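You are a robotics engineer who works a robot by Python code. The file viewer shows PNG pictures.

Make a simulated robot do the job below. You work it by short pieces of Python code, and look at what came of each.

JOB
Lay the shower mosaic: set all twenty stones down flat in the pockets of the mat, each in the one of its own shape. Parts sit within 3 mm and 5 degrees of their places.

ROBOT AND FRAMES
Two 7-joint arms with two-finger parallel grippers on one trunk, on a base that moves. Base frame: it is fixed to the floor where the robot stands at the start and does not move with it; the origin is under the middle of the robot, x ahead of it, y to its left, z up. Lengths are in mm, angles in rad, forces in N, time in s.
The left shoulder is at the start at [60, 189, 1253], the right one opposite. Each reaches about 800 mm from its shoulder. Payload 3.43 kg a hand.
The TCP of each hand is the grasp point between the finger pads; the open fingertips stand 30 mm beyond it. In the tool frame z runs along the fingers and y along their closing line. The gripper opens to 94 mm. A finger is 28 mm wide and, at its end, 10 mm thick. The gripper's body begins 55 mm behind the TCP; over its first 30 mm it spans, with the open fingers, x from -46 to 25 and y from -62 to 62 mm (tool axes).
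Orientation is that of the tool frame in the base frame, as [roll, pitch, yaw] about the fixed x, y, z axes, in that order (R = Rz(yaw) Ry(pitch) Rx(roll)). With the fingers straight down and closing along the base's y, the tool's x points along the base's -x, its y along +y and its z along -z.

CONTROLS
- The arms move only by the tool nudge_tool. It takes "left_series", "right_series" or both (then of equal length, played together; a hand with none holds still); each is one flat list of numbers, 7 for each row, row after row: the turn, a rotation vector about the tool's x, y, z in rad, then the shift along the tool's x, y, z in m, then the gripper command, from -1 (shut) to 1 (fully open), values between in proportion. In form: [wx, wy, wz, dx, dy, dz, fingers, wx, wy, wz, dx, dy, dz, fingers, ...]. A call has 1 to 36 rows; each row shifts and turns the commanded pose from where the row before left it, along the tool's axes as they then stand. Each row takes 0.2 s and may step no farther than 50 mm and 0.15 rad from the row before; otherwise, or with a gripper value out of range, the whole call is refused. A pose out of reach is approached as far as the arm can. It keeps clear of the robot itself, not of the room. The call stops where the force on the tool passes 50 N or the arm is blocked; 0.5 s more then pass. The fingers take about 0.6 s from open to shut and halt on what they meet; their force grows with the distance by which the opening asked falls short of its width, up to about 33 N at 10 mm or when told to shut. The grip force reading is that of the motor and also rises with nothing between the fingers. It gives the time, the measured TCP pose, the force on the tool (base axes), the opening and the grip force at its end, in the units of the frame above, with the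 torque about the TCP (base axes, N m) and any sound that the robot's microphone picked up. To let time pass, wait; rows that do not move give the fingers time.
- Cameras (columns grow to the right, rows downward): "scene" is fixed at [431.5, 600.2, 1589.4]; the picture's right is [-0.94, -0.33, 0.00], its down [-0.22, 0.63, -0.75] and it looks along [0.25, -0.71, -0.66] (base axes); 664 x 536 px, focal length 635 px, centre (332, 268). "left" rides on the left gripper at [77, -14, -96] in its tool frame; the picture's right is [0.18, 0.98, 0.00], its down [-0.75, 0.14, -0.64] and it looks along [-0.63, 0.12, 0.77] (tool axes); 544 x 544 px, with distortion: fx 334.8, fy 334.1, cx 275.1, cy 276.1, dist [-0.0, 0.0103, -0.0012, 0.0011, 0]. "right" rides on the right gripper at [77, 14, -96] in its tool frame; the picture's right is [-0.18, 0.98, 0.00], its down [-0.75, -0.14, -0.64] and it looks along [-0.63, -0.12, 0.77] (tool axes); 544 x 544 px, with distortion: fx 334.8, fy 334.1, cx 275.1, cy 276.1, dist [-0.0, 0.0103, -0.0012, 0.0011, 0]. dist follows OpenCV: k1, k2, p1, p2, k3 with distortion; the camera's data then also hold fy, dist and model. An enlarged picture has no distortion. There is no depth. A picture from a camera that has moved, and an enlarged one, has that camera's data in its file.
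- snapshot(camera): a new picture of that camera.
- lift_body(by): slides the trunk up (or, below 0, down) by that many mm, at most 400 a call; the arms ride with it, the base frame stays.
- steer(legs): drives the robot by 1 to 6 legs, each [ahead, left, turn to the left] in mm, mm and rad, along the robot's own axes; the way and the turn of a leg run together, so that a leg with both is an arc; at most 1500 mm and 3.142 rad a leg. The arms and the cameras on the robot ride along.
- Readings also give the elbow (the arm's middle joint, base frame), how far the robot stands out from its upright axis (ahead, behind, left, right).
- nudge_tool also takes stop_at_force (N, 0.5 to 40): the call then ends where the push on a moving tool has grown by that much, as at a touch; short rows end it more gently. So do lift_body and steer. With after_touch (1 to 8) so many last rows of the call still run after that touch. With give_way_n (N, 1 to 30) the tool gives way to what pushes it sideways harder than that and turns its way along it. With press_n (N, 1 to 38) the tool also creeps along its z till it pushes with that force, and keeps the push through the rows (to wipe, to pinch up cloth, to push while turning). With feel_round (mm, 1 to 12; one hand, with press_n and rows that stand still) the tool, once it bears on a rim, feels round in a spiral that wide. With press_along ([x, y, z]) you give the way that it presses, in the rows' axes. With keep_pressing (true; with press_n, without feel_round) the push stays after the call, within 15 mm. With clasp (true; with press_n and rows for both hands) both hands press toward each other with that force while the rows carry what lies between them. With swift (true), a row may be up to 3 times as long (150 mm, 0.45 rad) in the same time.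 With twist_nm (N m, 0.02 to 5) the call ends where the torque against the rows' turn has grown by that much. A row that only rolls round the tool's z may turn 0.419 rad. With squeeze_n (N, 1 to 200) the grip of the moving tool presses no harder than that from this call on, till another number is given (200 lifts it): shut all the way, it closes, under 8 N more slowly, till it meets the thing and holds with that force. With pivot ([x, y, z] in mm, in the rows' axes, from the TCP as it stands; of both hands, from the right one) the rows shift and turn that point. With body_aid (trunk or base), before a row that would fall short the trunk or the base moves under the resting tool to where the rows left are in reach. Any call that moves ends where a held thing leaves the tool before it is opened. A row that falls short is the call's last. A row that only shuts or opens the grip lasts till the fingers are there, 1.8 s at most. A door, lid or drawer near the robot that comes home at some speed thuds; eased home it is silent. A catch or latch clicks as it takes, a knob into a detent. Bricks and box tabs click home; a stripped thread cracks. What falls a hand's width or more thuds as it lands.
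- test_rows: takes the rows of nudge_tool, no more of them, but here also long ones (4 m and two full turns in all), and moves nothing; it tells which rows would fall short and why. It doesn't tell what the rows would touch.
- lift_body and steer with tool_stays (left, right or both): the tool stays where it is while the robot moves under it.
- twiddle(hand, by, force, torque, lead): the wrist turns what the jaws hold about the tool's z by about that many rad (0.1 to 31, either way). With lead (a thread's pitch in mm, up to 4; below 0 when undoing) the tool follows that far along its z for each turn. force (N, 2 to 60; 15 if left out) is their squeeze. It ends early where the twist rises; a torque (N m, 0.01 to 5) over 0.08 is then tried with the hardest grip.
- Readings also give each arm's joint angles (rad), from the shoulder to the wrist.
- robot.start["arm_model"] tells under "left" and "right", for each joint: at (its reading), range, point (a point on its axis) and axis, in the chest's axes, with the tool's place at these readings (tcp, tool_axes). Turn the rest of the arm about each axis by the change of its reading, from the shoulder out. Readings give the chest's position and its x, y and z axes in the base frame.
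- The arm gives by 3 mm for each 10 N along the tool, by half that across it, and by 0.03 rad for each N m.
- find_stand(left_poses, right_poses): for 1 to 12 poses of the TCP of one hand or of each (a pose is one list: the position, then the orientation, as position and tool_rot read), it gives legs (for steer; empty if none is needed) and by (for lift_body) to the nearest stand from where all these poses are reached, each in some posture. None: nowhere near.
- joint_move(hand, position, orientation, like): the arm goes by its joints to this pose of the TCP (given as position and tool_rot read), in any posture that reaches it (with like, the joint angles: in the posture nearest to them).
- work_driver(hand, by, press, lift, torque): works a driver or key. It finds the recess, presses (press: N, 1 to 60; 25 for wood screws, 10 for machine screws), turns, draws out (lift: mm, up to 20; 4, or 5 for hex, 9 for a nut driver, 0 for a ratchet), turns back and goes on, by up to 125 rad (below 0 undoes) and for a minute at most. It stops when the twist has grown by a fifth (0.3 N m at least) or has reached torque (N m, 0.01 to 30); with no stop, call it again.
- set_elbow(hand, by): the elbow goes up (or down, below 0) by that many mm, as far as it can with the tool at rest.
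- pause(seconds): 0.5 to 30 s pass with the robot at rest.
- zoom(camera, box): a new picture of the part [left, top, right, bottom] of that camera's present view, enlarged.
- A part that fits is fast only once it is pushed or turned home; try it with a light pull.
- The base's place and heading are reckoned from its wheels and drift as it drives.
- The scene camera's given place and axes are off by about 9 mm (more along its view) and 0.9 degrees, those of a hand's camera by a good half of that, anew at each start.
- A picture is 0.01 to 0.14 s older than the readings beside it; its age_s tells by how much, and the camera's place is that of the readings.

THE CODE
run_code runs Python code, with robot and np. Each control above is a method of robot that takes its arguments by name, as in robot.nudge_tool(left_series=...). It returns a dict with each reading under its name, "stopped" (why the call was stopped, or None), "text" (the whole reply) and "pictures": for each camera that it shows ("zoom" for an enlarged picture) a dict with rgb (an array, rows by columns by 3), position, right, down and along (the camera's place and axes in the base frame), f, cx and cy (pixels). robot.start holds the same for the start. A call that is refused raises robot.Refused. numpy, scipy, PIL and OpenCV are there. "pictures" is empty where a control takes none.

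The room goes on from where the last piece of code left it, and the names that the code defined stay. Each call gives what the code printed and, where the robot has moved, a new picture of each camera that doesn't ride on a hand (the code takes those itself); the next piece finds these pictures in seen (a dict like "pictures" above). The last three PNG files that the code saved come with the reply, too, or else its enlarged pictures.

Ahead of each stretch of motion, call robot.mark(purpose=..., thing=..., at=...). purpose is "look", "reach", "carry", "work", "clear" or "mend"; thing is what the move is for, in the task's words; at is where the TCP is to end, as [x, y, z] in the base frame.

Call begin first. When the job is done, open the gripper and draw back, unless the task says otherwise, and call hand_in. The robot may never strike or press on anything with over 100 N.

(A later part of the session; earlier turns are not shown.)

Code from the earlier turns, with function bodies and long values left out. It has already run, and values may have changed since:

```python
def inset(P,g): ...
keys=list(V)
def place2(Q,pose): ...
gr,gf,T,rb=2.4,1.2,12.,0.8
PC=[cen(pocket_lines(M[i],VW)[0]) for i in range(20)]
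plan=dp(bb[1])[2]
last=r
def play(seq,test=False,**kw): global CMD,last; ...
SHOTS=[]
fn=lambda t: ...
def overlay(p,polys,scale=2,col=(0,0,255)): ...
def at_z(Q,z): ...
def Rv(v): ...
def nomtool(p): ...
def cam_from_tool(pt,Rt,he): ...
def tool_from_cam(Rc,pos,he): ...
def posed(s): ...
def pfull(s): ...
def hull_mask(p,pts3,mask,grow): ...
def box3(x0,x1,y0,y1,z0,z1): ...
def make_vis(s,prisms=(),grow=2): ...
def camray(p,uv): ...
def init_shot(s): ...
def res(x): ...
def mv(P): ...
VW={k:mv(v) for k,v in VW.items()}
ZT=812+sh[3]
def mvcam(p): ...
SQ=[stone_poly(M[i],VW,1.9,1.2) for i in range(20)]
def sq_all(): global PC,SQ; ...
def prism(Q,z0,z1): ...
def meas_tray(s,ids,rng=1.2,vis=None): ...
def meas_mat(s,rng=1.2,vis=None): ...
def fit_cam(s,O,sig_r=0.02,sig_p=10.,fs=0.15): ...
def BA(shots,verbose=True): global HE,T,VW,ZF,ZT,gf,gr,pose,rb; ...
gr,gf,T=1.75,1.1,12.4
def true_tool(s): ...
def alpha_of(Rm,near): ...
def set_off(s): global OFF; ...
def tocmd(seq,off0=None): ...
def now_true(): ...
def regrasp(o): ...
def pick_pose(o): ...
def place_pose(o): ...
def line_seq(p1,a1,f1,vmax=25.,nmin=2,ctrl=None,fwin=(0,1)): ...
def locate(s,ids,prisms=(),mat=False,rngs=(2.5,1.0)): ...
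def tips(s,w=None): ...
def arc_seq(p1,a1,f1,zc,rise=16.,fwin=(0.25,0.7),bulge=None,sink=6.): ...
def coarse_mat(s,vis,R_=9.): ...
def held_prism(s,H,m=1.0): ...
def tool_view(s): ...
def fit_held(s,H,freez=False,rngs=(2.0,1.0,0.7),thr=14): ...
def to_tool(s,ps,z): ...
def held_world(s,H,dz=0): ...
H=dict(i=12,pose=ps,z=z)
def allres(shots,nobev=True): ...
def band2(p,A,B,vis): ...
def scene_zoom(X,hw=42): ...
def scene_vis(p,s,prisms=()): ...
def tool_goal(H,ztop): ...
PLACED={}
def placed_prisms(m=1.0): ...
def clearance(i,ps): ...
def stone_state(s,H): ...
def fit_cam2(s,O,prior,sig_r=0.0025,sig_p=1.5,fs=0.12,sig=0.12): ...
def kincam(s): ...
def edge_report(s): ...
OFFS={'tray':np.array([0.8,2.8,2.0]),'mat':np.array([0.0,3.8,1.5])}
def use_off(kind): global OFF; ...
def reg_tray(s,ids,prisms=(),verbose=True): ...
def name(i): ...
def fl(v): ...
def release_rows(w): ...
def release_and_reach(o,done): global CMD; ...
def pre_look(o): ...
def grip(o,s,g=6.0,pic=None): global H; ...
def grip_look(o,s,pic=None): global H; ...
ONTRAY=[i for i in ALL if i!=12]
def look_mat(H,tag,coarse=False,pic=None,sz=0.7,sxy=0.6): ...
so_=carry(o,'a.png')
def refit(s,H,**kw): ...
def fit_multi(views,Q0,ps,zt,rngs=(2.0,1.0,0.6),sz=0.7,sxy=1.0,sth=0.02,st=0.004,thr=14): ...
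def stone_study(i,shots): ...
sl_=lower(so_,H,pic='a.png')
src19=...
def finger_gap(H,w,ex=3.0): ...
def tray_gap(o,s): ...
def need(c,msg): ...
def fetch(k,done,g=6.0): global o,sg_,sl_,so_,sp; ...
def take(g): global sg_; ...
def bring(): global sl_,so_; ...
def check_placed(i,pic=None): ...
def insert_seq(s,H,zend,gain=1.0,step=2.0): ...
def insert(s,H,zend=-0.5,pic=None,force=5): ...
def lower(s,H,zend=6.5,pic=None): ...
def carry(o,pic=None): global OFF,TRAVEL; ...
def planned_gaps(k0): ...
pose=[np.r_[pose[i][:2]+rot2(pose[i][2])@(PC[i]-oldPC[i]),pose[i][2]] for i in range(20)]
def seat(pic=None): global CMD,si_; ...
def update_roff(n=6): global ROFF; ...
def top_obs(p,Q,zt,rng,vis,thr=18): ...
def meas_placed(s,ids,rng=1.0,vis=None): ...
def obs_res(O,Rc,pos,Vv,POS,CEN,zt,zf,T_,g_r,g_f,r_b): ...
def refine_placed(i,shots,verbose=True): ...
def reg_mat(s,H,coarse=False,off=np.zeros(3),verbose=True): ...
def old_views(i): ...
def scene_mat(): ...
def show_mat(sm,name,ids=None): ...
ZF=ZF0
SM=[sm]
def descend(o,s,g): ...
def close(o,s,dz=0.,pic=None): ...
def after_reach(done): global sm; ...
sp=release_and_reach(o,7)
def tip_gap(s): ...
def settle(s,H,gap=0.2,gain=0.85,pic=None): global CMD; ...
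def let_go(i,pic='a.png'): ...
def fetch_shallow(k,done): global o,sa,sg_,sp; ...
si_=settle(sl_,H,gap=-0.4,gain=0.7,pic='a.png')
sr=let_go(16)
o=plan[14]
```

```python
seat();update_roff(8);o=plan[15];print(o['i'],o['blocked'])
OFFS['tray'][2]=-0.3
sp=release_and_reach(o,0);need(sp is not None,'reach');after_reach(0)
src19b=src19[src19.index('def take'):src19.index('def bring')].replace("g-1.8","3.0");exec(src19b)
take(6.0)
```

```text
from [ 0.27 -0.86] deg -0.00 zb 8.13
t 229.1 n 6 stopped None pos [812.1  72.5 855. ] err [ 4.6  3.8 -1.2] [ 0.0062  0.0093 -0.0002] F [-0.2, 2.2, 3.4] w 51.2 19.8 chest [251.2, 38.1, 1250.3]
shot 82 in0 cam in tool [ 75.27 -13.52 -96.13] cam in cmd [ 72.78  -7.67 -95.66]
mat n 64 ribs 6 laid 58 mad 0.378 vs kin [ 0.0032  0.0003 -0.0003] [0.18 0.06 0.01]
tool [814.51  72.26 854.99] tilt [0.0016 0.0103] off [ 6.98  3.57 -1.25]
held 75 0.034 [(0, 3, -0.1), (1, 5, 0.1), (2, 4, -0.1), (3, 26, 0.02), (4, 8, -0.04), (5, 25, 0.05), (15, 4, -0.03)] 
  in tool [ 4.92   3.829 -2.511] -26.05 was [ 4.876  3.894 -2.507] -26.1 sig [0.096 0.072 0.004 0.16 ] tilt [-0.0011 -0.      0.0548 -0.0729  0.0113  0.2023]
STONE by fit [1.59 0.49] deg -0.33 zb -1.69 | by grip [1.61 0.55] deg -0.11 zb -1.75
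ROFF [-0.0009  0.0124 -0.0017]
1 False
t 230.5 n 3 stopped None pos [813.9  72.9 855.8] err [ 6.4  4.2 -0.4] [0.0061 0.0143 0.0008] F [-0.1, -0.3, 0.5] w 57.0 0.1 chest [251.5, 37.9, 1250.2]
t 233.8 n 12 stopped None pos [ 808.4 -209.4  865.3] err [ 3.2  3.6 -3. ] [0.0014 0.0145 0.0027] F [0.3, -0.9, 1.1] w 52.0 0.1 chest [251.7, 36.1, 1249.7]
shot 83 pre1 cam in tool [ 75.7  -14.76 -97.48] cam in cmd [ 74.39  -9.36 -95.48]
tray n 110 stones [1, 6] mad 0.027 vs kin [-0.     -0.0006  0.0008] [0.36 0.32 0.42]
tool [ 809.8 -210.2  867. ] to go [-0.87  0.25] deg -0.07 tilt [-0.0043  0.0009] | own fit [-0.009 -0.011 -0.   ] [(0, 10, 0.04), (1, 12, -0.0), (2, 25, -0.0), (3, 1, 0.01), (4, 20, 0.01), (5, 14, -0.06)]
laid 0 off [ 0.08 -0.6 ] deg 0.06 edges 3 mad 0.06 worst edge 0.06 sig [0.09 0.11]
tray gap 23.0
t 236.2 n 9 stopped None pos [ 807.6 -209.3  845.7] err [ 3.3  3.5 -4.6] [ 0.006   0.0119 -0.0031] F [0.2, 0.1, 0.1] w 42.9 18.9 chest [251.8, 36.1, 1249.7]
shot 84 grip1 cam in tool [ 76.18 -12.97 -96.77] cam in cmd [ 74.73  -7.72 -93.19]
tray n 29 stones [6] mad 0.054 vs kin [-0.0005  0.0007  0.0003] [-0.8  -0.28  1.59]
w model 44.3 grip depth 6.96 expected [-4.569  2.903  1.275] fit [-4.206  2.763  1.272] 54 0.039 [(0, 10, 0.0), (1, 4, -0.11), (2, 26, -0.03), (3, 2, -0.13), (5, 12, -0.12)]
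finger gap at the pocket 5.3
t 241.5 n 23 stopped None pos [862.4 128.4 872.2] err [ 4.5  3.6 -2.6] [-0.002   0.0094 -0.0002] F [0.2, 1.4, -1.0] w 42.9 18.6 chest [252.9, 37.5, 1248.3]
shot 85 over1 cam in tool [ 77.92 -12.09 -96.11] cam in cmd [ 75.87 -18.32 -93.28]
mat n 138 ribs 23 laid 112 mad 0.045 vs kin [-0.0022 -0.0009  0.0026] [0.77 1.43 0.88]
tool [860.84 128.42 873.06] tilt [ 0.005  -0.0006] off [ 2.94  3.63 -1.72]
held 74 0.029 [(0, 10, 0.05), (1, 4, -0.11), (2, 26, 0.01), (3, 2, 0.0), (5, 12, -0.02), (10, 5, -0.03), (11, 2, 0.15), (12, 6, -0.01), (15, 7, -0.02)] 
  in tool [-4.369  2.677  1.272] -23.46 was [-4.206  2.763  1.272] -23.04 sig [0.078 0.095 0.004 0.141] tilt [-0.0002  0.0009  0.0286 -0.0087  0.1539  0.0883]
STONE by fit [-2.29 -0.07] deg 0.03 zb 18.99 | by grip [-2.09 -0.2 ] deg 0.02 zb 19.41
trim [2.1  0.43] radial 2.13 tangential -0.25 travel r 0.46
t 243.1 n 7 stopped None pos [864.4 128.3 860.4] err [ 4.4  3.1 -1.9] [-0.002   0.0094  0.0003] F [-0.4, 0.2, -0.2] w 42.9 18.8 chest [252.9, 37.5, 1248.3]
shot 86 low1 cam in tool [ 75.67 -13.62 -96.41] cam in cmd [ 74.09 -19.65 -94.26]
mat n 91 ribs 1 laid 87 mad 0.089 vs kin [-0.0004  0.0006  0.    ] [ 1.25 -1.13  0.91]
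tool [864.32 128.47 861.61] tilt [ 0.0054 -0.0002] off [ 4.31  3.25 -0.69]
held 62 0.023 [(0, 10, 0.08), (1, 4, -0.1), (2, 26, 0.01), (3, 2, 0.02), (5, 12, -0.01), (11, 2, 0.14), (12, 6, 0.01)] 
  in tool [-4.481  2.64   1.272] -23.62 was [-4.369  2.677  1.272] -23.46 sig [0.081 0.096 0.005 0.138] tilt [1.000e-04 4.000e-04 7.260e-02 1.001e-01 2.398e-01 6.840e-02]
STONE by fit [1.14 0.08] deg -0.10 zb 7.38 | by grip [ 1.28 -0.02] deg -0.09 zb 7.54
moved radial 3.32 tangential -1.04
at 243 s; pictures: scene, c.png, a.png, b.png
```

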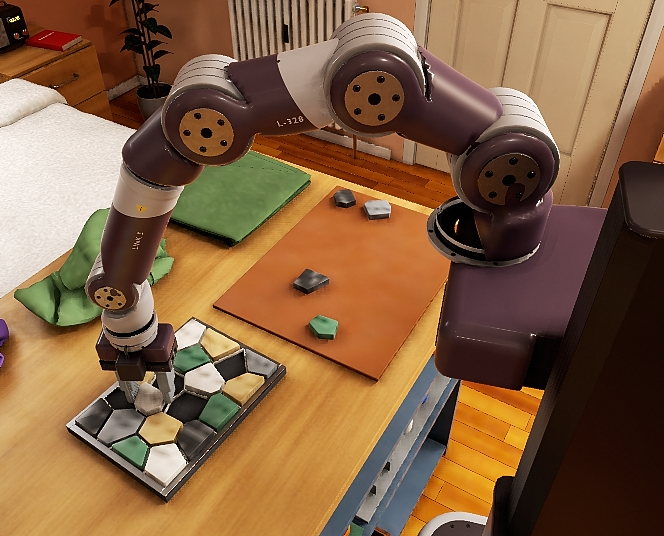

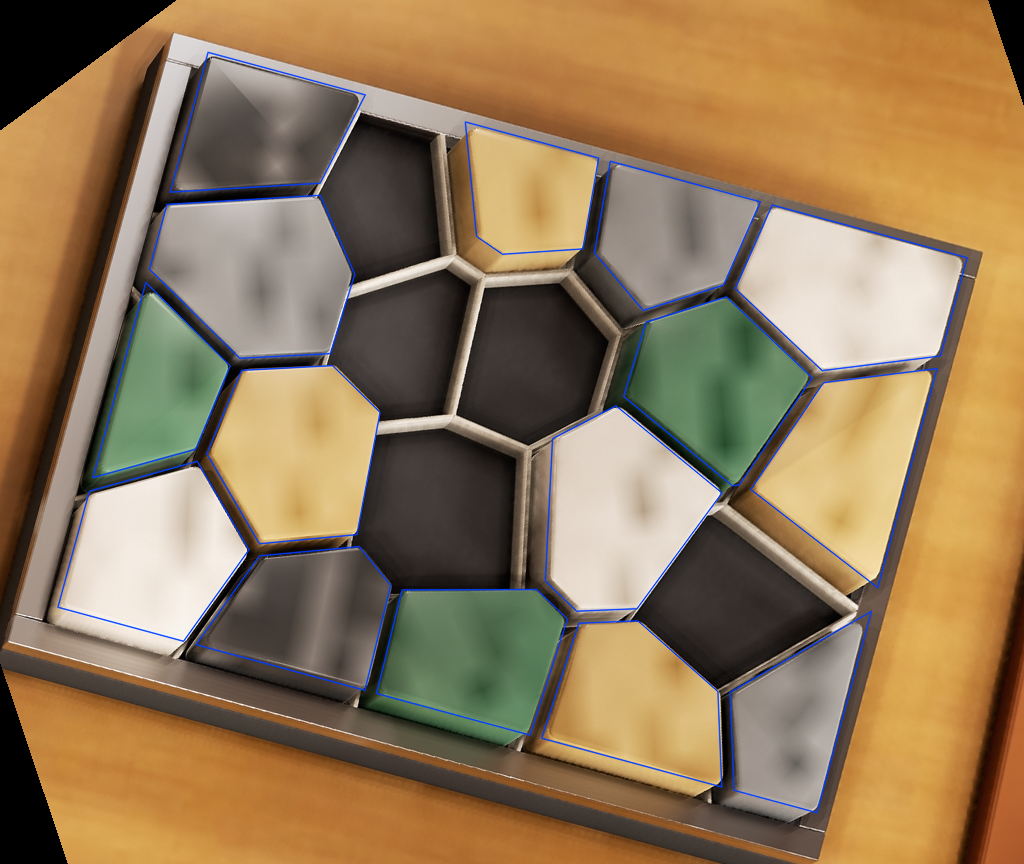

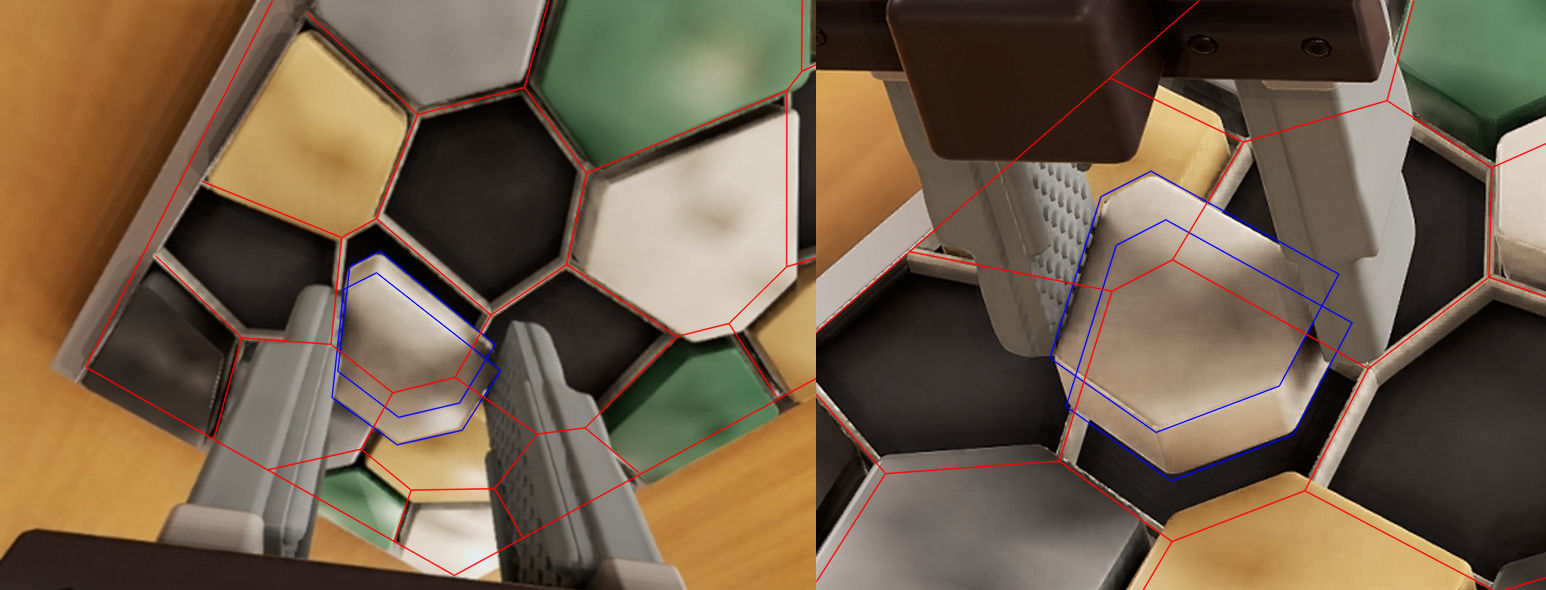

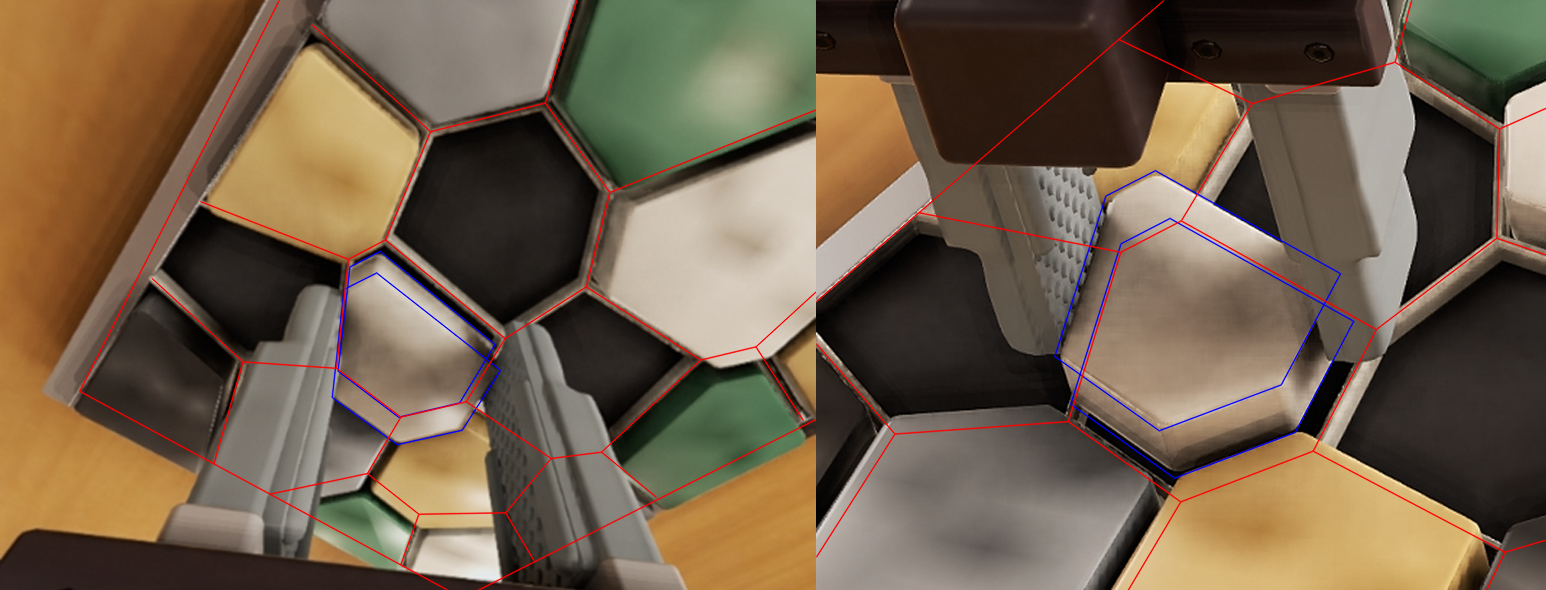

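```python
src28='''
def reg_mat(s,H,coarse=False,off=np.zeros(3),verbose=True):
    Rn,pn=kincam(s);ids=[i for i in PLACED if not H or i!=H['i']];s['laid']=ids;s['Hh']=dict(H) if H else None
    def hp(): return [held_prism(s,H)] if H else []
    def pp(): return [prism(place2(inset(SQ[i],-0.0),PLACED[i]),ZF+T-0.5,ZF+6) for i in ids]
    starts=[np.zeros(3),np.array([0,0,1.5]),np.array([0,0,-1.5])]
    k=[n for n,q in enumerate(SHOTS) if q is s]
    if k and 'cam' in SHOTS[k[0]-1] and np.linalg.norm(SHOTS[k[0]-1]['cmd'][0]-s['cmd'][0])<30:
        q=SHOTS[k[0]-1];starts.append(q['cam'][1]+s['cmd'][0]-q['cmd'][0]-pn)
    res=[]
    for st_ in starts:
        s['cam']=(Rn,pn+st_)
        for rng in(2.5,1.5,0.8,0.7):
            O=np.r_[meas_mat(s,rng,make_vis(s,hp()+pp())),meas_placed(s,ids,rng,make_vis(s,hp()))];m,x=fit_cam2(s,O,(Rn,pn),sig_p=1.0,sig=0.15)
        r,t=obs_res(O,*s['cam'],np.array([VW[k] for k in keys]),np.array(pose),np.array(PC),ZT,ZF,T,gr,gf,rb)
        res.append((float(np.exp(-(r/0.2)**2).sum()),s['cam'],O,m,x))
    b=max(res,key=lambda a:a[0]);_,s['cam'],s['O'],m,x=b;O=s['O'];s['mad']=m
    if verbose: print('mat n',len(O),'ribs',int(((O[:,0]<0)&(O[:,3]<3)).sum()),'laid',int((O[:,0]>=20).sum()),'mad %.3f'%m,'vs kin',x[:3].round(4),x[3:].round(2),'scores',[round(a[0]) for a in res])
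    s['kin']=True;s['wt']=150/0.06;return x
'''
exec(src28)
s82=SHOTS[82];keepP=dict(PLACED);reg_mat(s82,s82['H']);print(stone_state(s82,s82['H']))
for i in list(PLACED): refine_placed(i,old_views(i)+[(SM[-1],None)],False)
print({i:(PLACED[i][:2]-PC[i]).round(1).tolist() for i in PLACED})
for s in(so_,sl_): reg_mat(s,H);print(stone_state(s,H));refit(s,H,sz=0.3,sxy=0.3)
```

```text
mat n 83 ribs 14 laid 68 mad 0.050 vs kin [0.0005 0.0008 0.0013] [-1.14 -0.56  2.13] scores [59, 57, 32, 58]
(array([ 0.27583232, -0.23809318]), np.float64(-0.004191419981113498), np.float64(0.47952424300115126))
{12: [-0.9, -0.1], 11: [0.3, 0.6], 13: [-0.3, 0.1], 3: [-0.2, -0.6], 17: [-0.1, 0.8], 18: [-0.7, 0.5], 5: [-0.5, -0.1], 15: [0.3, -0.3], 14: [0.8, 0.3], 8: [-0.1, -0.5], 2: [-0.4, 1.0], 7: [0.7, 0.6], 19: [0.0, -0.0], 16: [0.3, -0.1], 0: [0.1, -0.6]}
mat n 148 ribs 33 laid 111 mad 0.050 vs kin [-0.0023 -0.0006  0.0022] [0.78 1.44 0.84] scores [118, 118, 120]
(array([-2.21650129, -0.06139567]), np.float64(0.00019061065543368727), np.float64(18.95385524301207))
both (array([-4.37278499,  2.66870936,  1.27162647]), np.float64(-23.468260727866795)) [(0, 10, 0.06), (1, 4, -0.11), (2, 26, 0.0), (3, 2, 0.0), (5, 12, -0.03), (10, 5, -0.04), (11, 2, 0.15), (12, 6, -0.01), (15, 7, -0.01)] [-0.0002  0.001   0.0289 -0.0094  0.1337  0.1084]
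hand (array([-4.39081861,  2.69856903,  1.27091184]), np.float64(-23.486957918866878)) [(0, 10, 0.07), (1, 4, -0.08), (2, 26, 0.02), (3, 2, -0.01), (5, 12, -0.06)] [-0.0006  0.0004  0.0375  0.      0.      0.    ]
scene (array([-4.28919783,  2.50019183,  1.27549298]), np.float64(-23.474981813396028)) [(0, 5, -0.05), (1, 2, 0.06), (2, 6, -0.02), (5, 7, -0.01)] [-0.0001  0.0006  0.0271  0.      0.      0.    ]
mat n 107 ribs 11 laid 92 mad 0.052 vs kin [-0.0006  0.0007  0.0002] [ 1.2  -1.1   0.87] scores [77, 77, 76, 76]
(array([ 1.21609567, -0.00757032]), np.float64(-0.0013698053677169142), np.float64(7.4864655560276105))
both (array([-4.49666951,  2.61733172,  1.27204543]), np.float64(-23.620420379281946)) [(0, 10, 0.05), (1, 4, -0.13), (2, 26, 0.02), (3, 2, 0.04), (5, 12, 0.0), (10, 5, 0.26), (11, 2, -0.01), (12, 6, 0.0), (15, 7, -0.05)] [ 0.0007 -0.0004  0.0759  0.0277  0.3294  0.1276]
hand (array([-4.39410946,  2.69941792,  1.27194771]), np.float64(-23.47999016395377)) [(0, 10, 0.07), (1, 4, -0.07), (2, 26, 0.02), (3, 2, -0.01), (5, 12, -0.02)] [-0.0004  0.0003  0.044   0.      0.      0.    ]
scene (array([-4.45256613,  2.24123419,  1.27228923]), np.float64(-23.68412873193435)) [(0, 5, 0.23), (1, 2, -0.07), (2, 6, -0.01), (5, 7, -0.05)] [ 0.0004 -0.0012  0.0381  0.      0.      0.    ]
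at 243 s; pictures: none, as the robot has not moved
```

```python
seat();need(si_['mad']<0.15,'registration')
use_off('mat');robot.mark(purpose='clear',thing=name(1),at=fl(now_true()[0]))
r=play(release_rows(last['left_gripper_width']));need(not r['stopped'],'release')
fetch_shallow(16,1)
```

```text
from [ 1.22 -0.01] deg -0.08 zb 7.49
t 244.7 n 7 stopped None pos [863.3 128.3 852. ] err [ 4.1  3.1 -2.9] [-0.002   0.0094 -0.0006] F [-0.1, 0.0, -0.1] w 42.9 18.7 chest [252.8, 37.6, 1248.3]
shot 87 in1 cam in tool [ 77.15 -15.69 -98.41] cam in cmd [ 75.51 -21.41 -95.22]
mat n 95 ribs 14 laid 78 mad 0.061 vs kin [-0.002   0.0012 -0.    ] [-0.96  0.03  0.26] scores [71, 71, 70, 70]
tool [863.25 128.79 854.58] tilt [ 0.0041 -0.0005] off [ 4.08  3.57 -0.33]
held 58 0.049 [(0, 10, 0.05), (1, 4, -0.16), (2, 24, 0.06), (3, 2, -0.31), (5, 12, -0.02), (12, 6, 0.01)] 
  in tool [-4.408  2.632  1.269] -23.43 was [-4.369  2.677  1.272] -23.46 sig [0.1   0.097 0.006 0.138] tilt [-0.0003  0.0003  0.0267  0.0117  0.0072  0.0318]
STONE by fit [0.05 0.33] deg -0.26 zb 0.53 | by grip [0.16 0.29] deg -0.06 zb 0.50
t 245.7 n 3 stopped None pos [863.7 129.1 852.2] err [ 4.5  3.9 -2.7] [-0.002   0.0127 -0.0026] F [-1.2, -0.9, 0.0] w 49.0 0.1 chest [252.8, 37.5, 1248.3]
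=== stone 10 -> pocket 1 shallow
ROFF [ 0.001   0.0111 -0.0013]
t 249.5 n 12 stopped None pos [676.8 -98.1 867.4] err [ 4.9  3.3 -1.4] [ 0.0071  0.011  -0.0057] F [-0.2, 0.0, 0.4] w 56.4 0.0 chest [251.3, 37.4, 1254.8]
shot 88 pre10 cam in tool [ 76.55 -14.6  -96.15] cam in cmd [ 74.57 -20.32 -93.97]
tray n 83 stones [10] mad 0.041 vs kin [0.0008 0.001  0.0008] [-0.93  0.5   0.61]
tool [675.8 -96.8 868.1] to go [ 0.17 -1.67] deg 0.48 tilt [0.0012 0.0065] | own fit [-0.01   0.007 -0.004] [(0, 14, 0.04), (1, 18, -0.03), (2, 21, -0.04), (3, 12, 0.05), (4, 18, -0.11)]
laid 1 off [-0.3  -0.09] deg -0.09 edges 3 mad 0.03 worst edge 0.05 sig [0.11 0.11]
tray gap 62.8
t 250.9 n 6 stopped None pos [676.1 -99.6 850.2] err [ 4.   3.5 -1.3] [ 0.0061  0.01   -0.004 ] F [-0.1, 0.1, -0.2] w 56.4 0.0 chest [251.3, 37.3, 1254.8]
shot 89 at10 cam in tool [ 76.73 -14.44 -97.86] cam in cmd [ 74.43 -19.37 -95.89]
tray n 80 stones [10] mad 0.004 vs kin [-0.0004  0.0004  0.0003] [-0.46 -0.2  -0.06]
depth 2.91 (readings 2.93) to go [0.62 0.56] tilt [0.0023 0.0075]
depth estimate 2.91
t 251.7 n 4 stopped None pos [ 676.7 -100.   849.8] err [ 4.6  3.1 -0.1] [-0.0018  0.0082 -0.0071] F [1.6, 0.8, 2.2] w 46.9 18.9 chest [251.2, 37.4, 1254.8]
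shot 90 grip10 cam in tool [ 75.5  -14.14 -97.04] cam in cmd [ 72.92 -19.33 -96.83]
few edges 0
w model 49.1 grip depth 4.13 expected [ 0.279 -3.655  1.269] fit [ 0.128 -2.56   1.268] 62 0.063 [(0, 14, -0.04), (2, 22, -0.05), (3, 10, 0.07), (4, 16, -0.09)]
{'i': 10, 'pose': array([-0.03427902, -2.55017001,  1.2674635 ]), 'z': np.float64(-26.181892060615972)}
finger gap at the pocket -10.0
t 255.1 n 13 stopped None pos [911.8 138.9 873.5] err [ 4.3  2.1 -4.8] [-0.0007  0.0133 -0.0035] F [0.2, 1.1, -0.2] w 46.9 19.0 chest [253.1, 36.9, 1253.4]
shot 91 over10 cam in tool [ 77.07 -13.42 -98.76] cam in cmd [ 76.75 -19.12 -93.45]
mat n 107 ribs 12 laid 81 mad 0.058 vs kin [ 0.0008 -0.0004 -0.0012] [ 0.46 -0.34  0.88] scores [77, 76, 75]
tool [911.29 138.51 877.01] tilt [ 0.0017 -0.0002] off [ 3.82  1.67 -1.32]
held 90 0.052 [(0, 14, -0.39), (2, 22, -0.05), (3, 13, 0.05), (4, 16, 0.01), (10, 7, -0.05), (11, 2, 0.12), (12, 4, -0.01), (13, 3, -0.02), (14, 9, 0.02)] 
  in tool [-0.144 -2.554  1.274] -26.61 was [-0.034 -2.55   1.267] -26.18 sig [0.098 0.09  0.004 0.146] tilt [-0.0006  0.      0.0547 -0.0217  0.2086  0.1442]
STONE by fit [-0.24 -1.94] deg 0.06 zb 19.77 | by grip [-0.19 -2.05] deg -0.29 zb 20.20
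trim [0.22 1.94] radial 0.79 tangential 1.79 travel r 0.88
t 256.7 n 7 stopped None pos [913.6 140.4 863.2] err [ 5.9  1.6 -2.9] [-0.0007  0.0133 -0.0025] F [0.5, -0.1, -1.4] w 46.9 19.7 chest [253.2, 36.9, 1253.4]
shot 92 low10 cam in tool [ 76.21 -13.69 -97.06] cam in cmd [ 76.76 -20.85 -93.71]
mat n 76 ribs 10 laid 58 mad 0.081 vs kin [ 0.0008 -0.0025  0.0002] [-0.65 -0.69  0.97] scores [50, 50, 52, 52]
tool [911.92 140.61 865.16] tilt [0.0016 0.0005] off [ 4.23  1.82 -0.9 ]
held 82 0.046 [(0, 14, -0.48), (2, 23, 0.0), (3, 13, -0.01), (4, 15, 0.05), (11, 2, -0.28), (12, 3, 0.0), (13, 3, 0.02), (14, 9, -0.03)] 
  in tool [-0.135 -2.526  1.27 ] -26.52 was [-0.144 -2.554  1.274] -26.61 sig [0.097 0.088 0.004 0.139] tilt [ 0.0007 -0.0004  0.0615  0.0177  0.065   0.0996]
STONE by fit [0.41 0.17] deg -0.10 zb 8.01 | by grip [0.4  0.17] deg 0.10 zb 7.92
moved radial 1.22 tangential 1.81
at 257 s; pictures: scene, c.png, a.png, b.png
```

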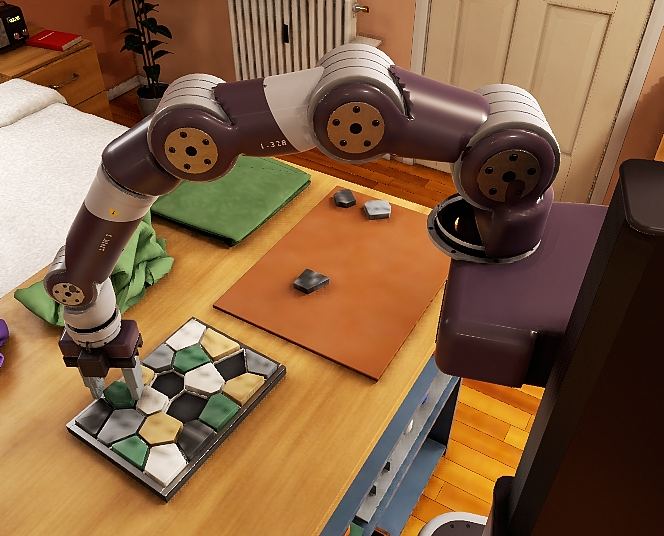

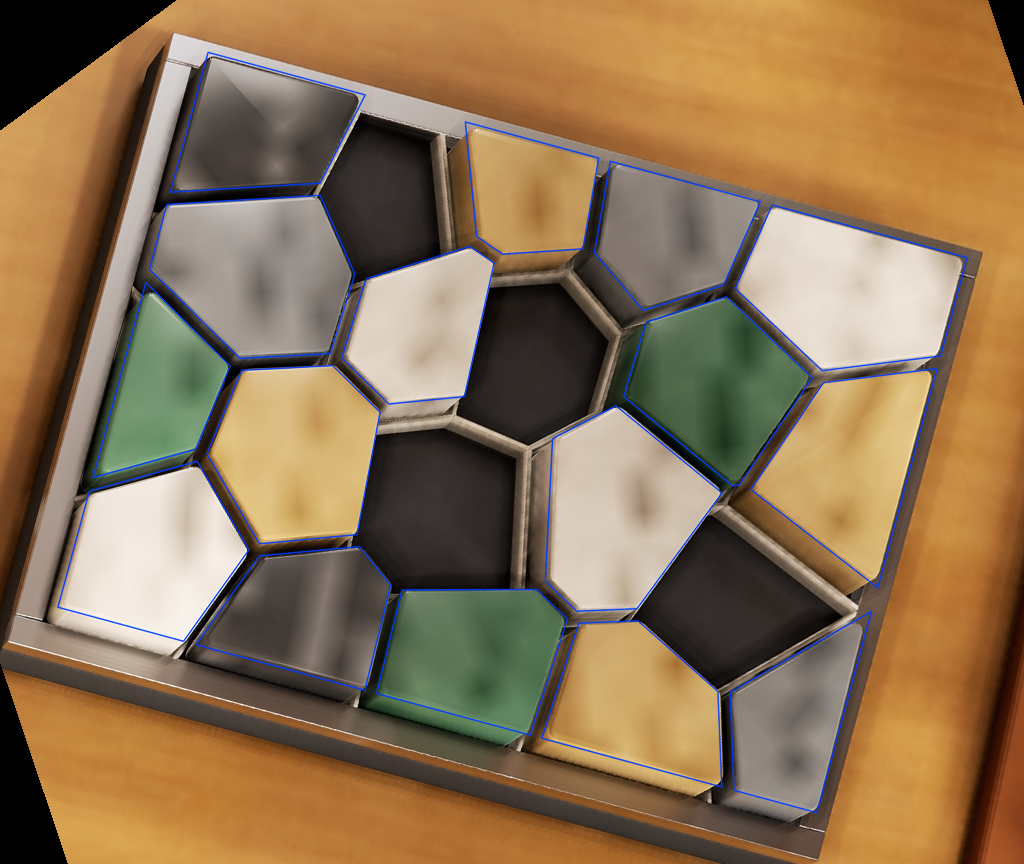

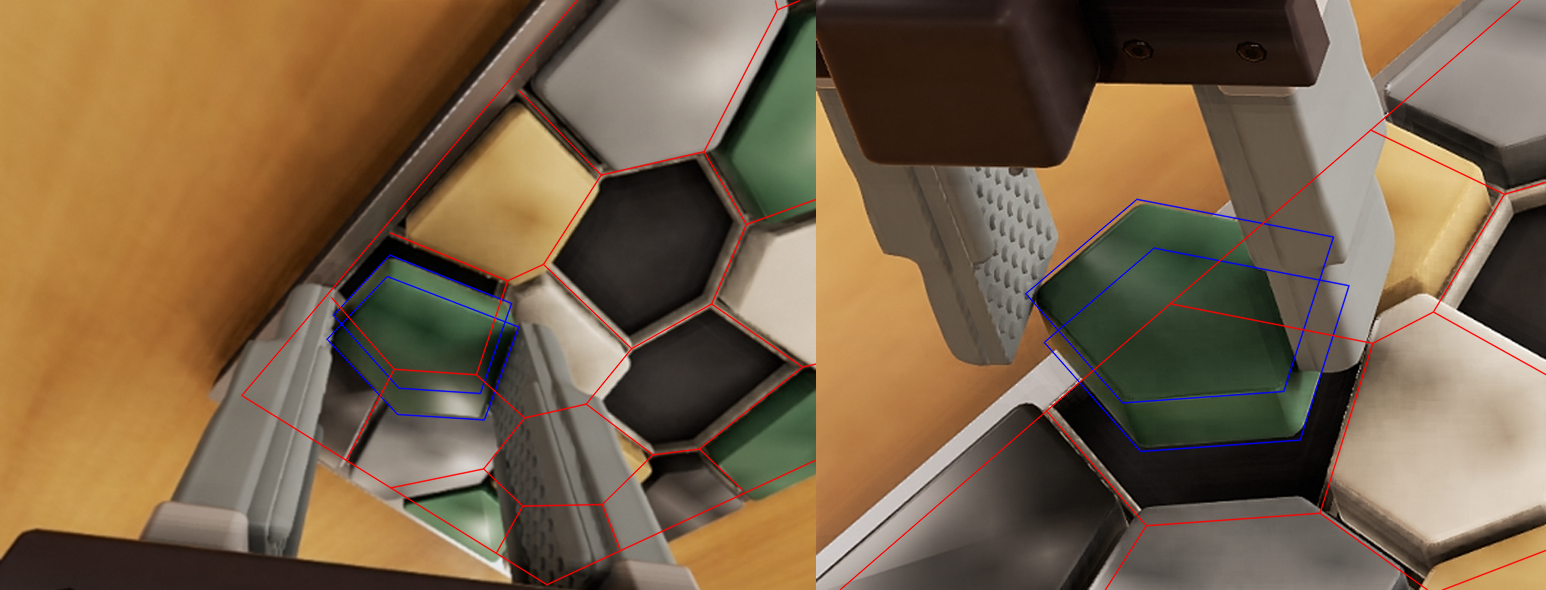

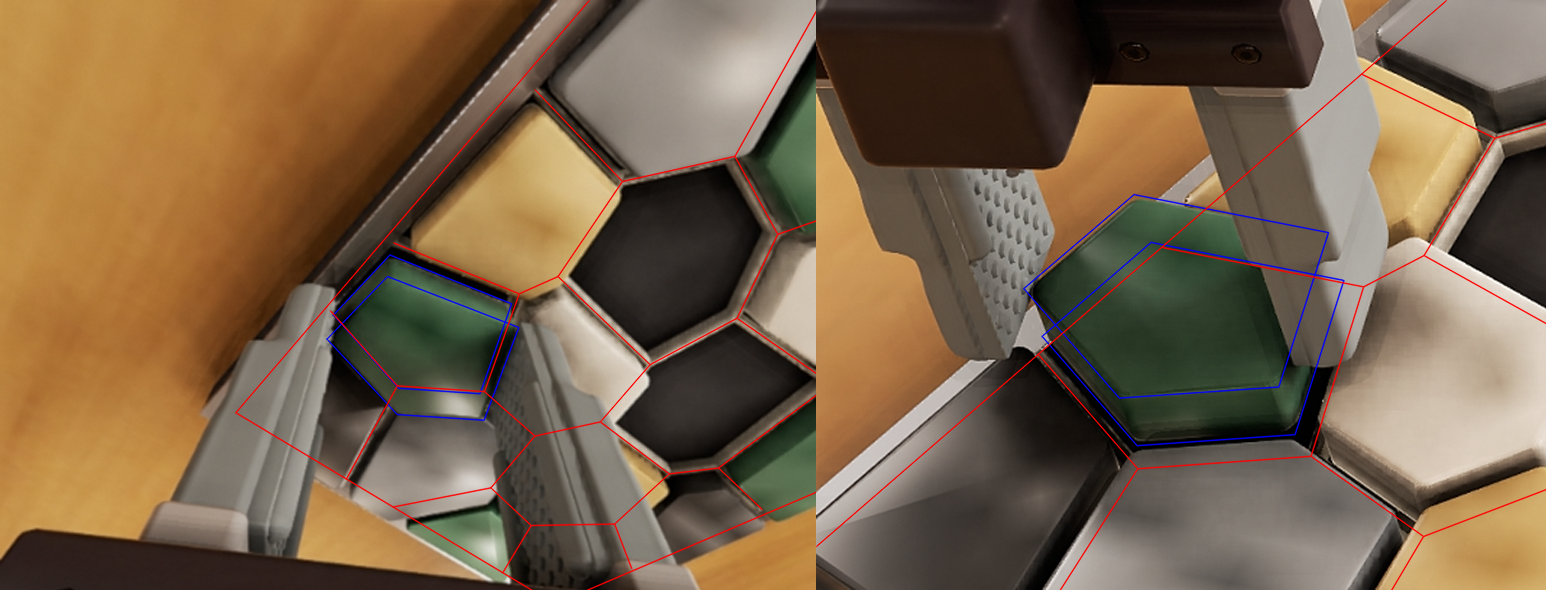

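```python
def finish_shallow(i):
    global si_,sr
    d,th,zb=stone_state(sl_,H)
    si_=settle(sl_,H,gap=-0.3,gain=0.7 if np.linalg.norm(d)>0.6 else 0.4,pic='b.png');d,th,zb=stone_state(si_,H)
    need(np.linalg.norm(d)<0.9 and abs(th)<0.015 and zb<5.6 and si_['mad']<0.15,'centred');sr=let_go(i)
finish_shallow(10)
```

```text
trim [-0.16 -0.07] down 4.38
t 257.9 n 5 stopped None pos [912.7 142.  858. ] err [ 5.2  3.3 -3.7] [-0.0007  0.0133 -0.0018] F [0.5, 0.0, -1.4] w 46.9 18.9 chest [253.2, 36.9, 1253.4]
shot 93 in10 cam in tool [ 77.67 -13.66 -98.46] cam in cmd [ 76.39 -20.67 -94.29]
mat n 72 ribs 10 laid 55 mad 0.109 vs kin [-0.0003 -0.0023  0.001 ] [-0.39 -0.97  0.25] scores [45, 43, 40, 44]
tool [911.68 140.52 860.62] tilt [0.002  0.0005] off [ 4.15  1.81 -1.05]
held 71 0.032 [(0, 14, 0.18), (2, 20, -0.02), (3, 13, 0.01), (4, 16, -0.03), (12, 4, 0.02), (13, 3, -0.0), (14, 1, -0.03)] 
  in tool [-0.189 -2.585  1.268] -26.49 was [-0.144 -2.554  1.274] -26.61 sig [0.09  0.082 0.005 0.122] tilt [-0.0008  0.0006  0.1102 -0.0095  0.0412  0.0857]
STONE by fit [0.11 0.11] deg -0.18 zb 3.50 | by grip [0.18 0.09] deg 0.12 zb 3.39
tip gap -0.45
t 258.9 n 3 stopped None pos [912.5 142.1 857.9] err [ 5.   3.4 -3.8] [-0.0003  0.0155 -0.0018] F [-0.1, 0.0, 0.0] w 52.9 0.0 chest [253.1, 36.9, 1253.4]
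shot 94 out10 cam in tool [ 77.5  -13.59 -98.56] cam in cmd [ 76.17 -20.63 -94.19]
mat n 83 ribs 10 laid 66 mad 0.167 vs kin [-0.0007 -0.0033  0.0021] [-0.53 -0.97 -0.01] scores [40, 41, 41, 41]
laid 10 off [-0.3   0.28] deg -0.02 edges 5 mad 0.06 worst edge 0.13 sig [0.09 0.08]
at 259 s; pictures: scene, b.png, a.png
```

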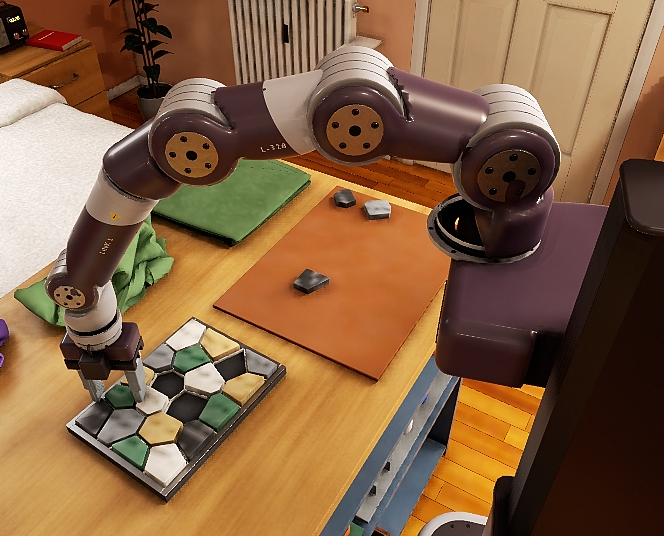

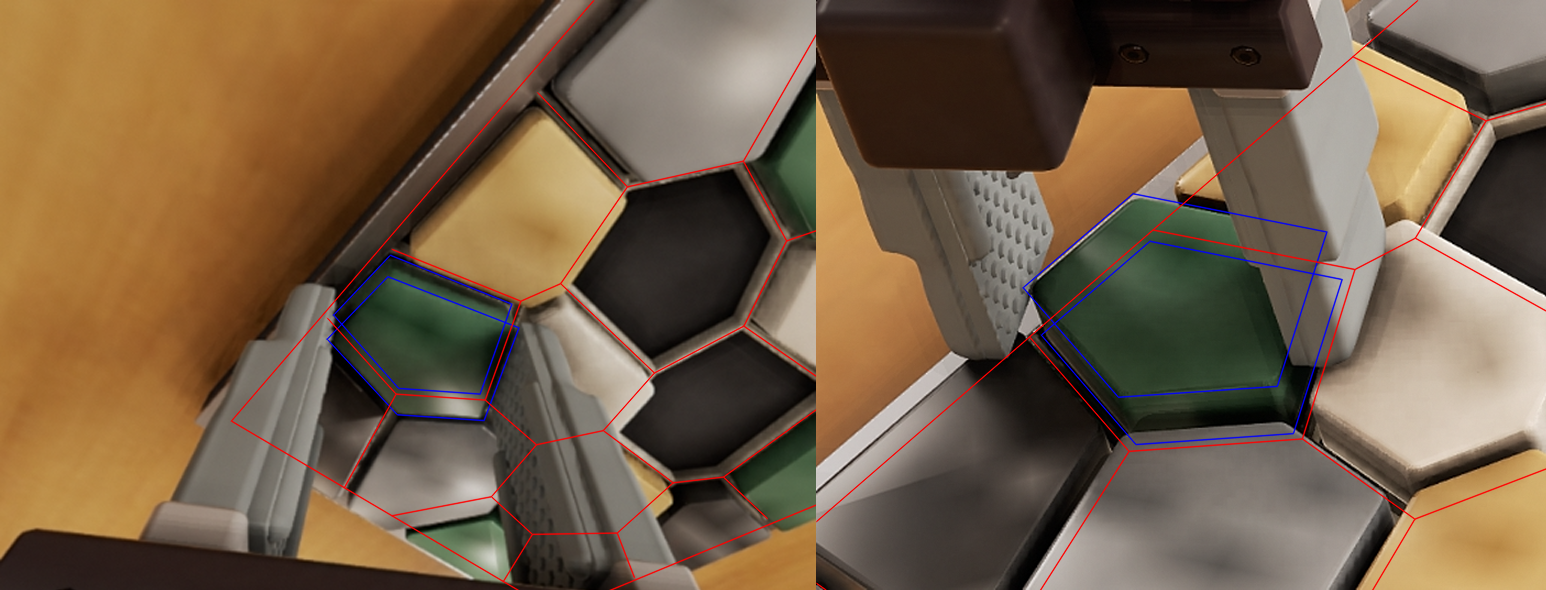

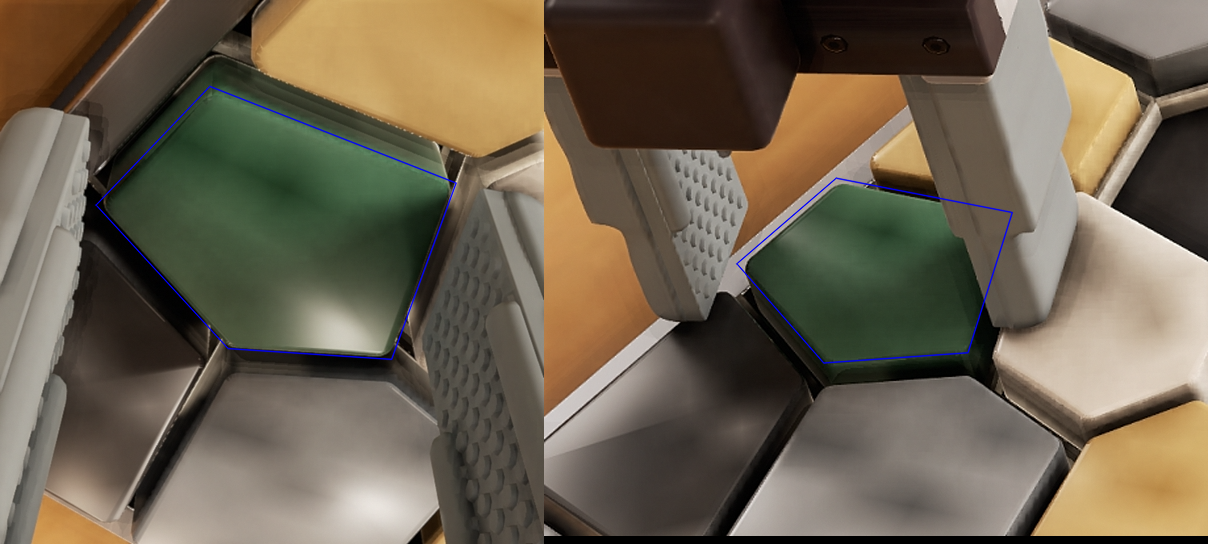

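```python
print(plan[17]); print(plan[18]); print(plan[19])
print(ONTRAY)
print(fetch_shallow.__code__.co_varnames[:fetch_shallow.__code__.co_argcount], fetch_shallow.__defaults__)
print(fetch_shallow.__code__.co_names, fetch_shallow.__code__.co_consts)
print(now_true())
s=robot.snapshot(camera='scene')
from PIL import Image
Image.fromarray(s['pictures']['scene']['rgb']).save('a.png')
```

```text
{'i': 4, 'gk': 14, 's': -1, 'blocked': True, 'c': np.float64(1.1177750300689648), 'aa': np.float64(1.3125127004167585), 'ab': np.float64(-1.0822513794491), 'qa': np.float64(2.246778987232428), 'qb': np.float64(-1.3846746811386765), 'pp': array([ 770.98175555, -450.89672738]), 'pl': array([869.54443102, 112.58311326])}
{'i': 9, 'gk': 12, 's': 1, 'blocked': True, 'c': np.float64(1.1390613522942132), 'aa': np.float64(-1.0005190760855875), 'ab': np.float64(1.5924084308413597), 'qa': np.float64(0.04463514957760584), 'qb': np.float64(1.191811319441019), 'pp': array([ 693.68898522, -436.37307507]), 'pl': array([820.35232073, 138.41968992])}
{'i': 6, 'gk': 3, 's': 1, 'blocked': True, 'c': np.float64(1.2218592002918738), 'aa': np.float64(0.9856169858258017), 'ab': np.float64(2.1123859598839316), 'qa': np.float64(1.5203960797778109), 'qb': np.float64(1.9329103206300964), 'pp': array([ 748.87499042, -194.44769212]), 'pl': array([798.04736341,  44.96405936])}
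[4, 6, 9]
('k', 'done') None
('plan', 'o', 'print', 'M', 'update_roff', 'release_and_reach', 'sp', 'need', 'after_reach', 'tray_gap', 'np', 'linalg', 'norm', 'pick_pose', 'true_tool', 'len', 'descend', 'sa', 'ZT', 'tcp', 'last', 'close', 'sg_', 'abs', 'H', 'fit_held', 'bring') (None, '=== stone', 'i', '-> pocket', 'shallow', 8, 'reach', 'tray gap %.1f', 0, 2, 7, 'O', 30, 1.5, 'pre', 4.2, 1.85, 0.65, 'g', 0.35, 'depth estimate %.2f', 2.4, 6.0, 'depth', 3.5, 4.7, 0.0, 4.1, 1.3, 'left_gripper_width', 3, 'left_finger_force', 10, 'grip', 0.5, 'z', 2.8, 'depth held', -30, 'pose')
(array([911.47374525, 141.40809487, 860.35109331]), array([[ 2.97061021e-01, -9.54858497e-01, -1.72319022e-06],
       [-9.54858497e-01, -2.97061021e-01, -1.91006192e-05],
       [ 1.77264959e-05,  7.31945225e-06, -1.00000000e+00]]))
at 259 s; pictures: a.png
```

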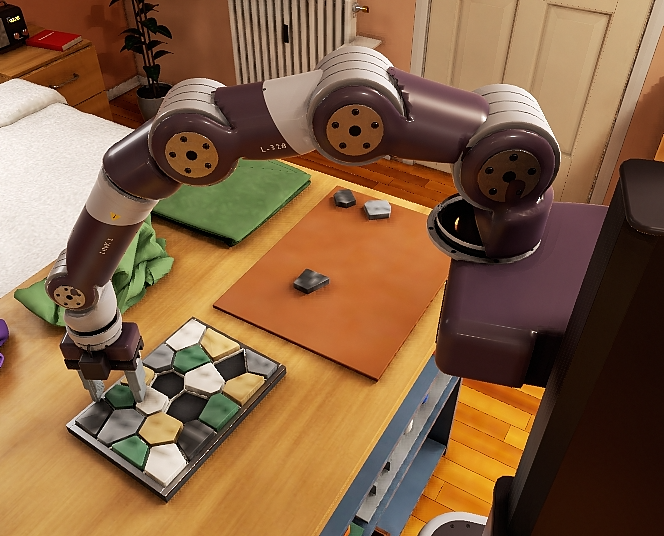

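```python
fetch_shallow(17,10)
```

```text
=== stone 4 -> pocket 7 shallow
ROFF [ 0.0025  0.0088 -0.0044]
t 263.6 n 19 stopped None pos [ 751.9 -468.6  865.1] err [ 3.2  2.8 -3.6] [-0.0002  0.0102  0.0027] F [-0.1, 0.4, 0.5] w 58.0 0.1 chest [250.7, 34.7, 1252.9]
shot 95 pre4 cam in tool [ 76.3  -13.41 -95.78] cam in cmd [ 72.49 -16.86 -92.23]
tray n 113 stones [4, 9] mad 0.067 vs kin [ 0.0015 -0.0002  0.0007] [-0.58  1.28  0.63]
tool [ 750.5 -465.7  865.7] to go [ 2.28 -1.9 ] deg -0.08 tilt [0.001  0.0003] | own fit [ 0.049 -0.09  -0.008] [(0, 7, -0.2), (1, 12, -0.25), (2, 14, -0.0), (3, 12, -0.01), (4, 14, -0.05), (5, 21, 0.0)]
laid 10 off [-0.26  0.23] deg -0.07 edges 2 mad 0.01 worst edge 0.04 sig [0.12 0.12]
tray gap 5.9
t 264.8 n 6 stopped None pos [ 754.5 -471.2  850.3] err [ 3.5  2.  -3.5] [0.0022 0.0116 0.004 ] F [-0.2, 0.0, 0.6] w 58.0 0.0 chest [250.7, 34.7, 1250.0]
shot 96 at4 cam in tool [ 76.44 -13.51 -97.46] cam in cmd [ 73.4  -17.76 -93.81]
tray n 120 stones [4, 9] mad 0.053 vs kin [ 0.0015 -0.0005  0.0012] [-0.08  1.61  0.71]
depth 2.48 (readings 2.83) to go [-0.94  0.72] tilt [-0.0005  0.001 ]
depth estimate 2.60
t 265.7 n 4 stopped None pos [ 754.2 -470.   849.7] err [ 3.2  3.2 -2.2] [ 0.0042  0.011  -0.007 ] F [1.0, 1.5, 2.5] w 49.3 20.7 chest [250.5, 35.1, 1250.1]
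shot 97 grip4 cam in tool [ 76.4  -15.47 -97.52] cam in cmd [ 72.64 -18.29 -95.05]
tray n 34 stones [9] mad 0.049 vs kin [0.0007 0.0009 0.0004] [-0.92  1.03  0.24]
w model 50.8 grip depth 3.68 expected [-0.306  1.075 -2.041] fit [-0.53   2.372 -2.053] 68 0.059 [(0, 10, -0.09), (2, 12, -0.01), (3, 12, -0.04), (4, 10, -0.16), (5, 24, 0.0)]
{'i': 4, 'pose': array([-0.6185693 ,  2.35767733, -2.05427909]), 'z': np.float64(-26.485748902784618)}
finger gap at the pocket -15.1
t 270.4 n 22 stopped None pos [861.6  95.5 875.2] err [ 4.   4.5 -3.4] [-0.0009  0.0111  0.0037] F [-0.3, -0.8, 0.4] w 49.3 21.3 chest [251.8, 37.5, 1249.8]
shot 98 over4 cam in tool [ 75.69 -14.35 -97.8 ] cam in cmd [ 77.4   -8.05 -94.81]
mat n 161 ribs 23 laid 138 mad 0.091 vs kin [0.0017 0.0007 0.0007] [-0.04 -0.54  0.65] scores [105, 106, 106]
tool [862.48  93.63 877.53] tilt [-0.0042 -0.0045] off [ 4.84  2.65 -1.11]
held 89 0.037 [(0, 12, 0.01), (2, 12, -0.05), (3, 12, 0.09), (4, 10, -0.26), (5, 24, 0.0), (10, 6, -0.01), (11, 1, 0.29), (15, 12, 0.01)] 
  in tool [-0.577  2.507 -2.052] -26.53 was [-0.619  2.358 -2.054] -26.49 sig [0.158 0.207 0.004 0.381] tilt [ 0.0003 -0.0004  0.0466 -0.0159  0.0088  0.1173]
STONE by fit [ 0.63 -0.21] deg 0.25 zb 20.39 | by grip [ 0.72 -0.23] deg 0.12 zb 20.44
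trim [-0.28  0.32] radial -0.20 tangential 0.38 travel r 0.41
t 272.7 n 7 stopped None pos [863.4  94.9 861.5] err [ 6.   3.6 -4.2] [-0.0005  0.0147 -0.002 ] F [0.5, -0.4, 0.0] w 49.3 20.7 chest [251.8, 37.7, 1249.8]
shot 99 low4 cam in tool [ 76.99 -15.43 -97.9 ] cam in cmd [ 76.83  -7.   -94.29]
mat n 127 ribs 16 laid 111 mad 0.073 vs kin [0.0014 0.0005 0.0003] [-0.17 -0.7   0.39] scores [87, 87, 87, 88]
tool [863.07  93.72 863.79] tilt [-0.0044 -0.0033] off [ 5.71  2.41 -1.96]
held 79 0.043 [(0, 12, -0.02), (2, 12, 0.02), (3, 12, 0.02), (4, 10, -0.32), (5, 26, 0.05), (10, 6, -0.02), (11, 1, 0.28)] 
  in tool [-0.598  2.567 -2.053] -26.51 was [-0.577  2.507 -2.052] -26.53 sig [0.107 0.132 0.005 0.229] tilt [-0.0015  0.0002  0.0847 -0.0168 -0.0456  0.0933]
STONE by fit [ 1.16 -0.12] deg -0.22 zb 6.67 | by grip [ 1.14 -0.12] deg -0.18 zb 6.65
moved radial 0.60 tangential -0.06
at 273 s; pictures: scene, c.png, a.png, b.png
```

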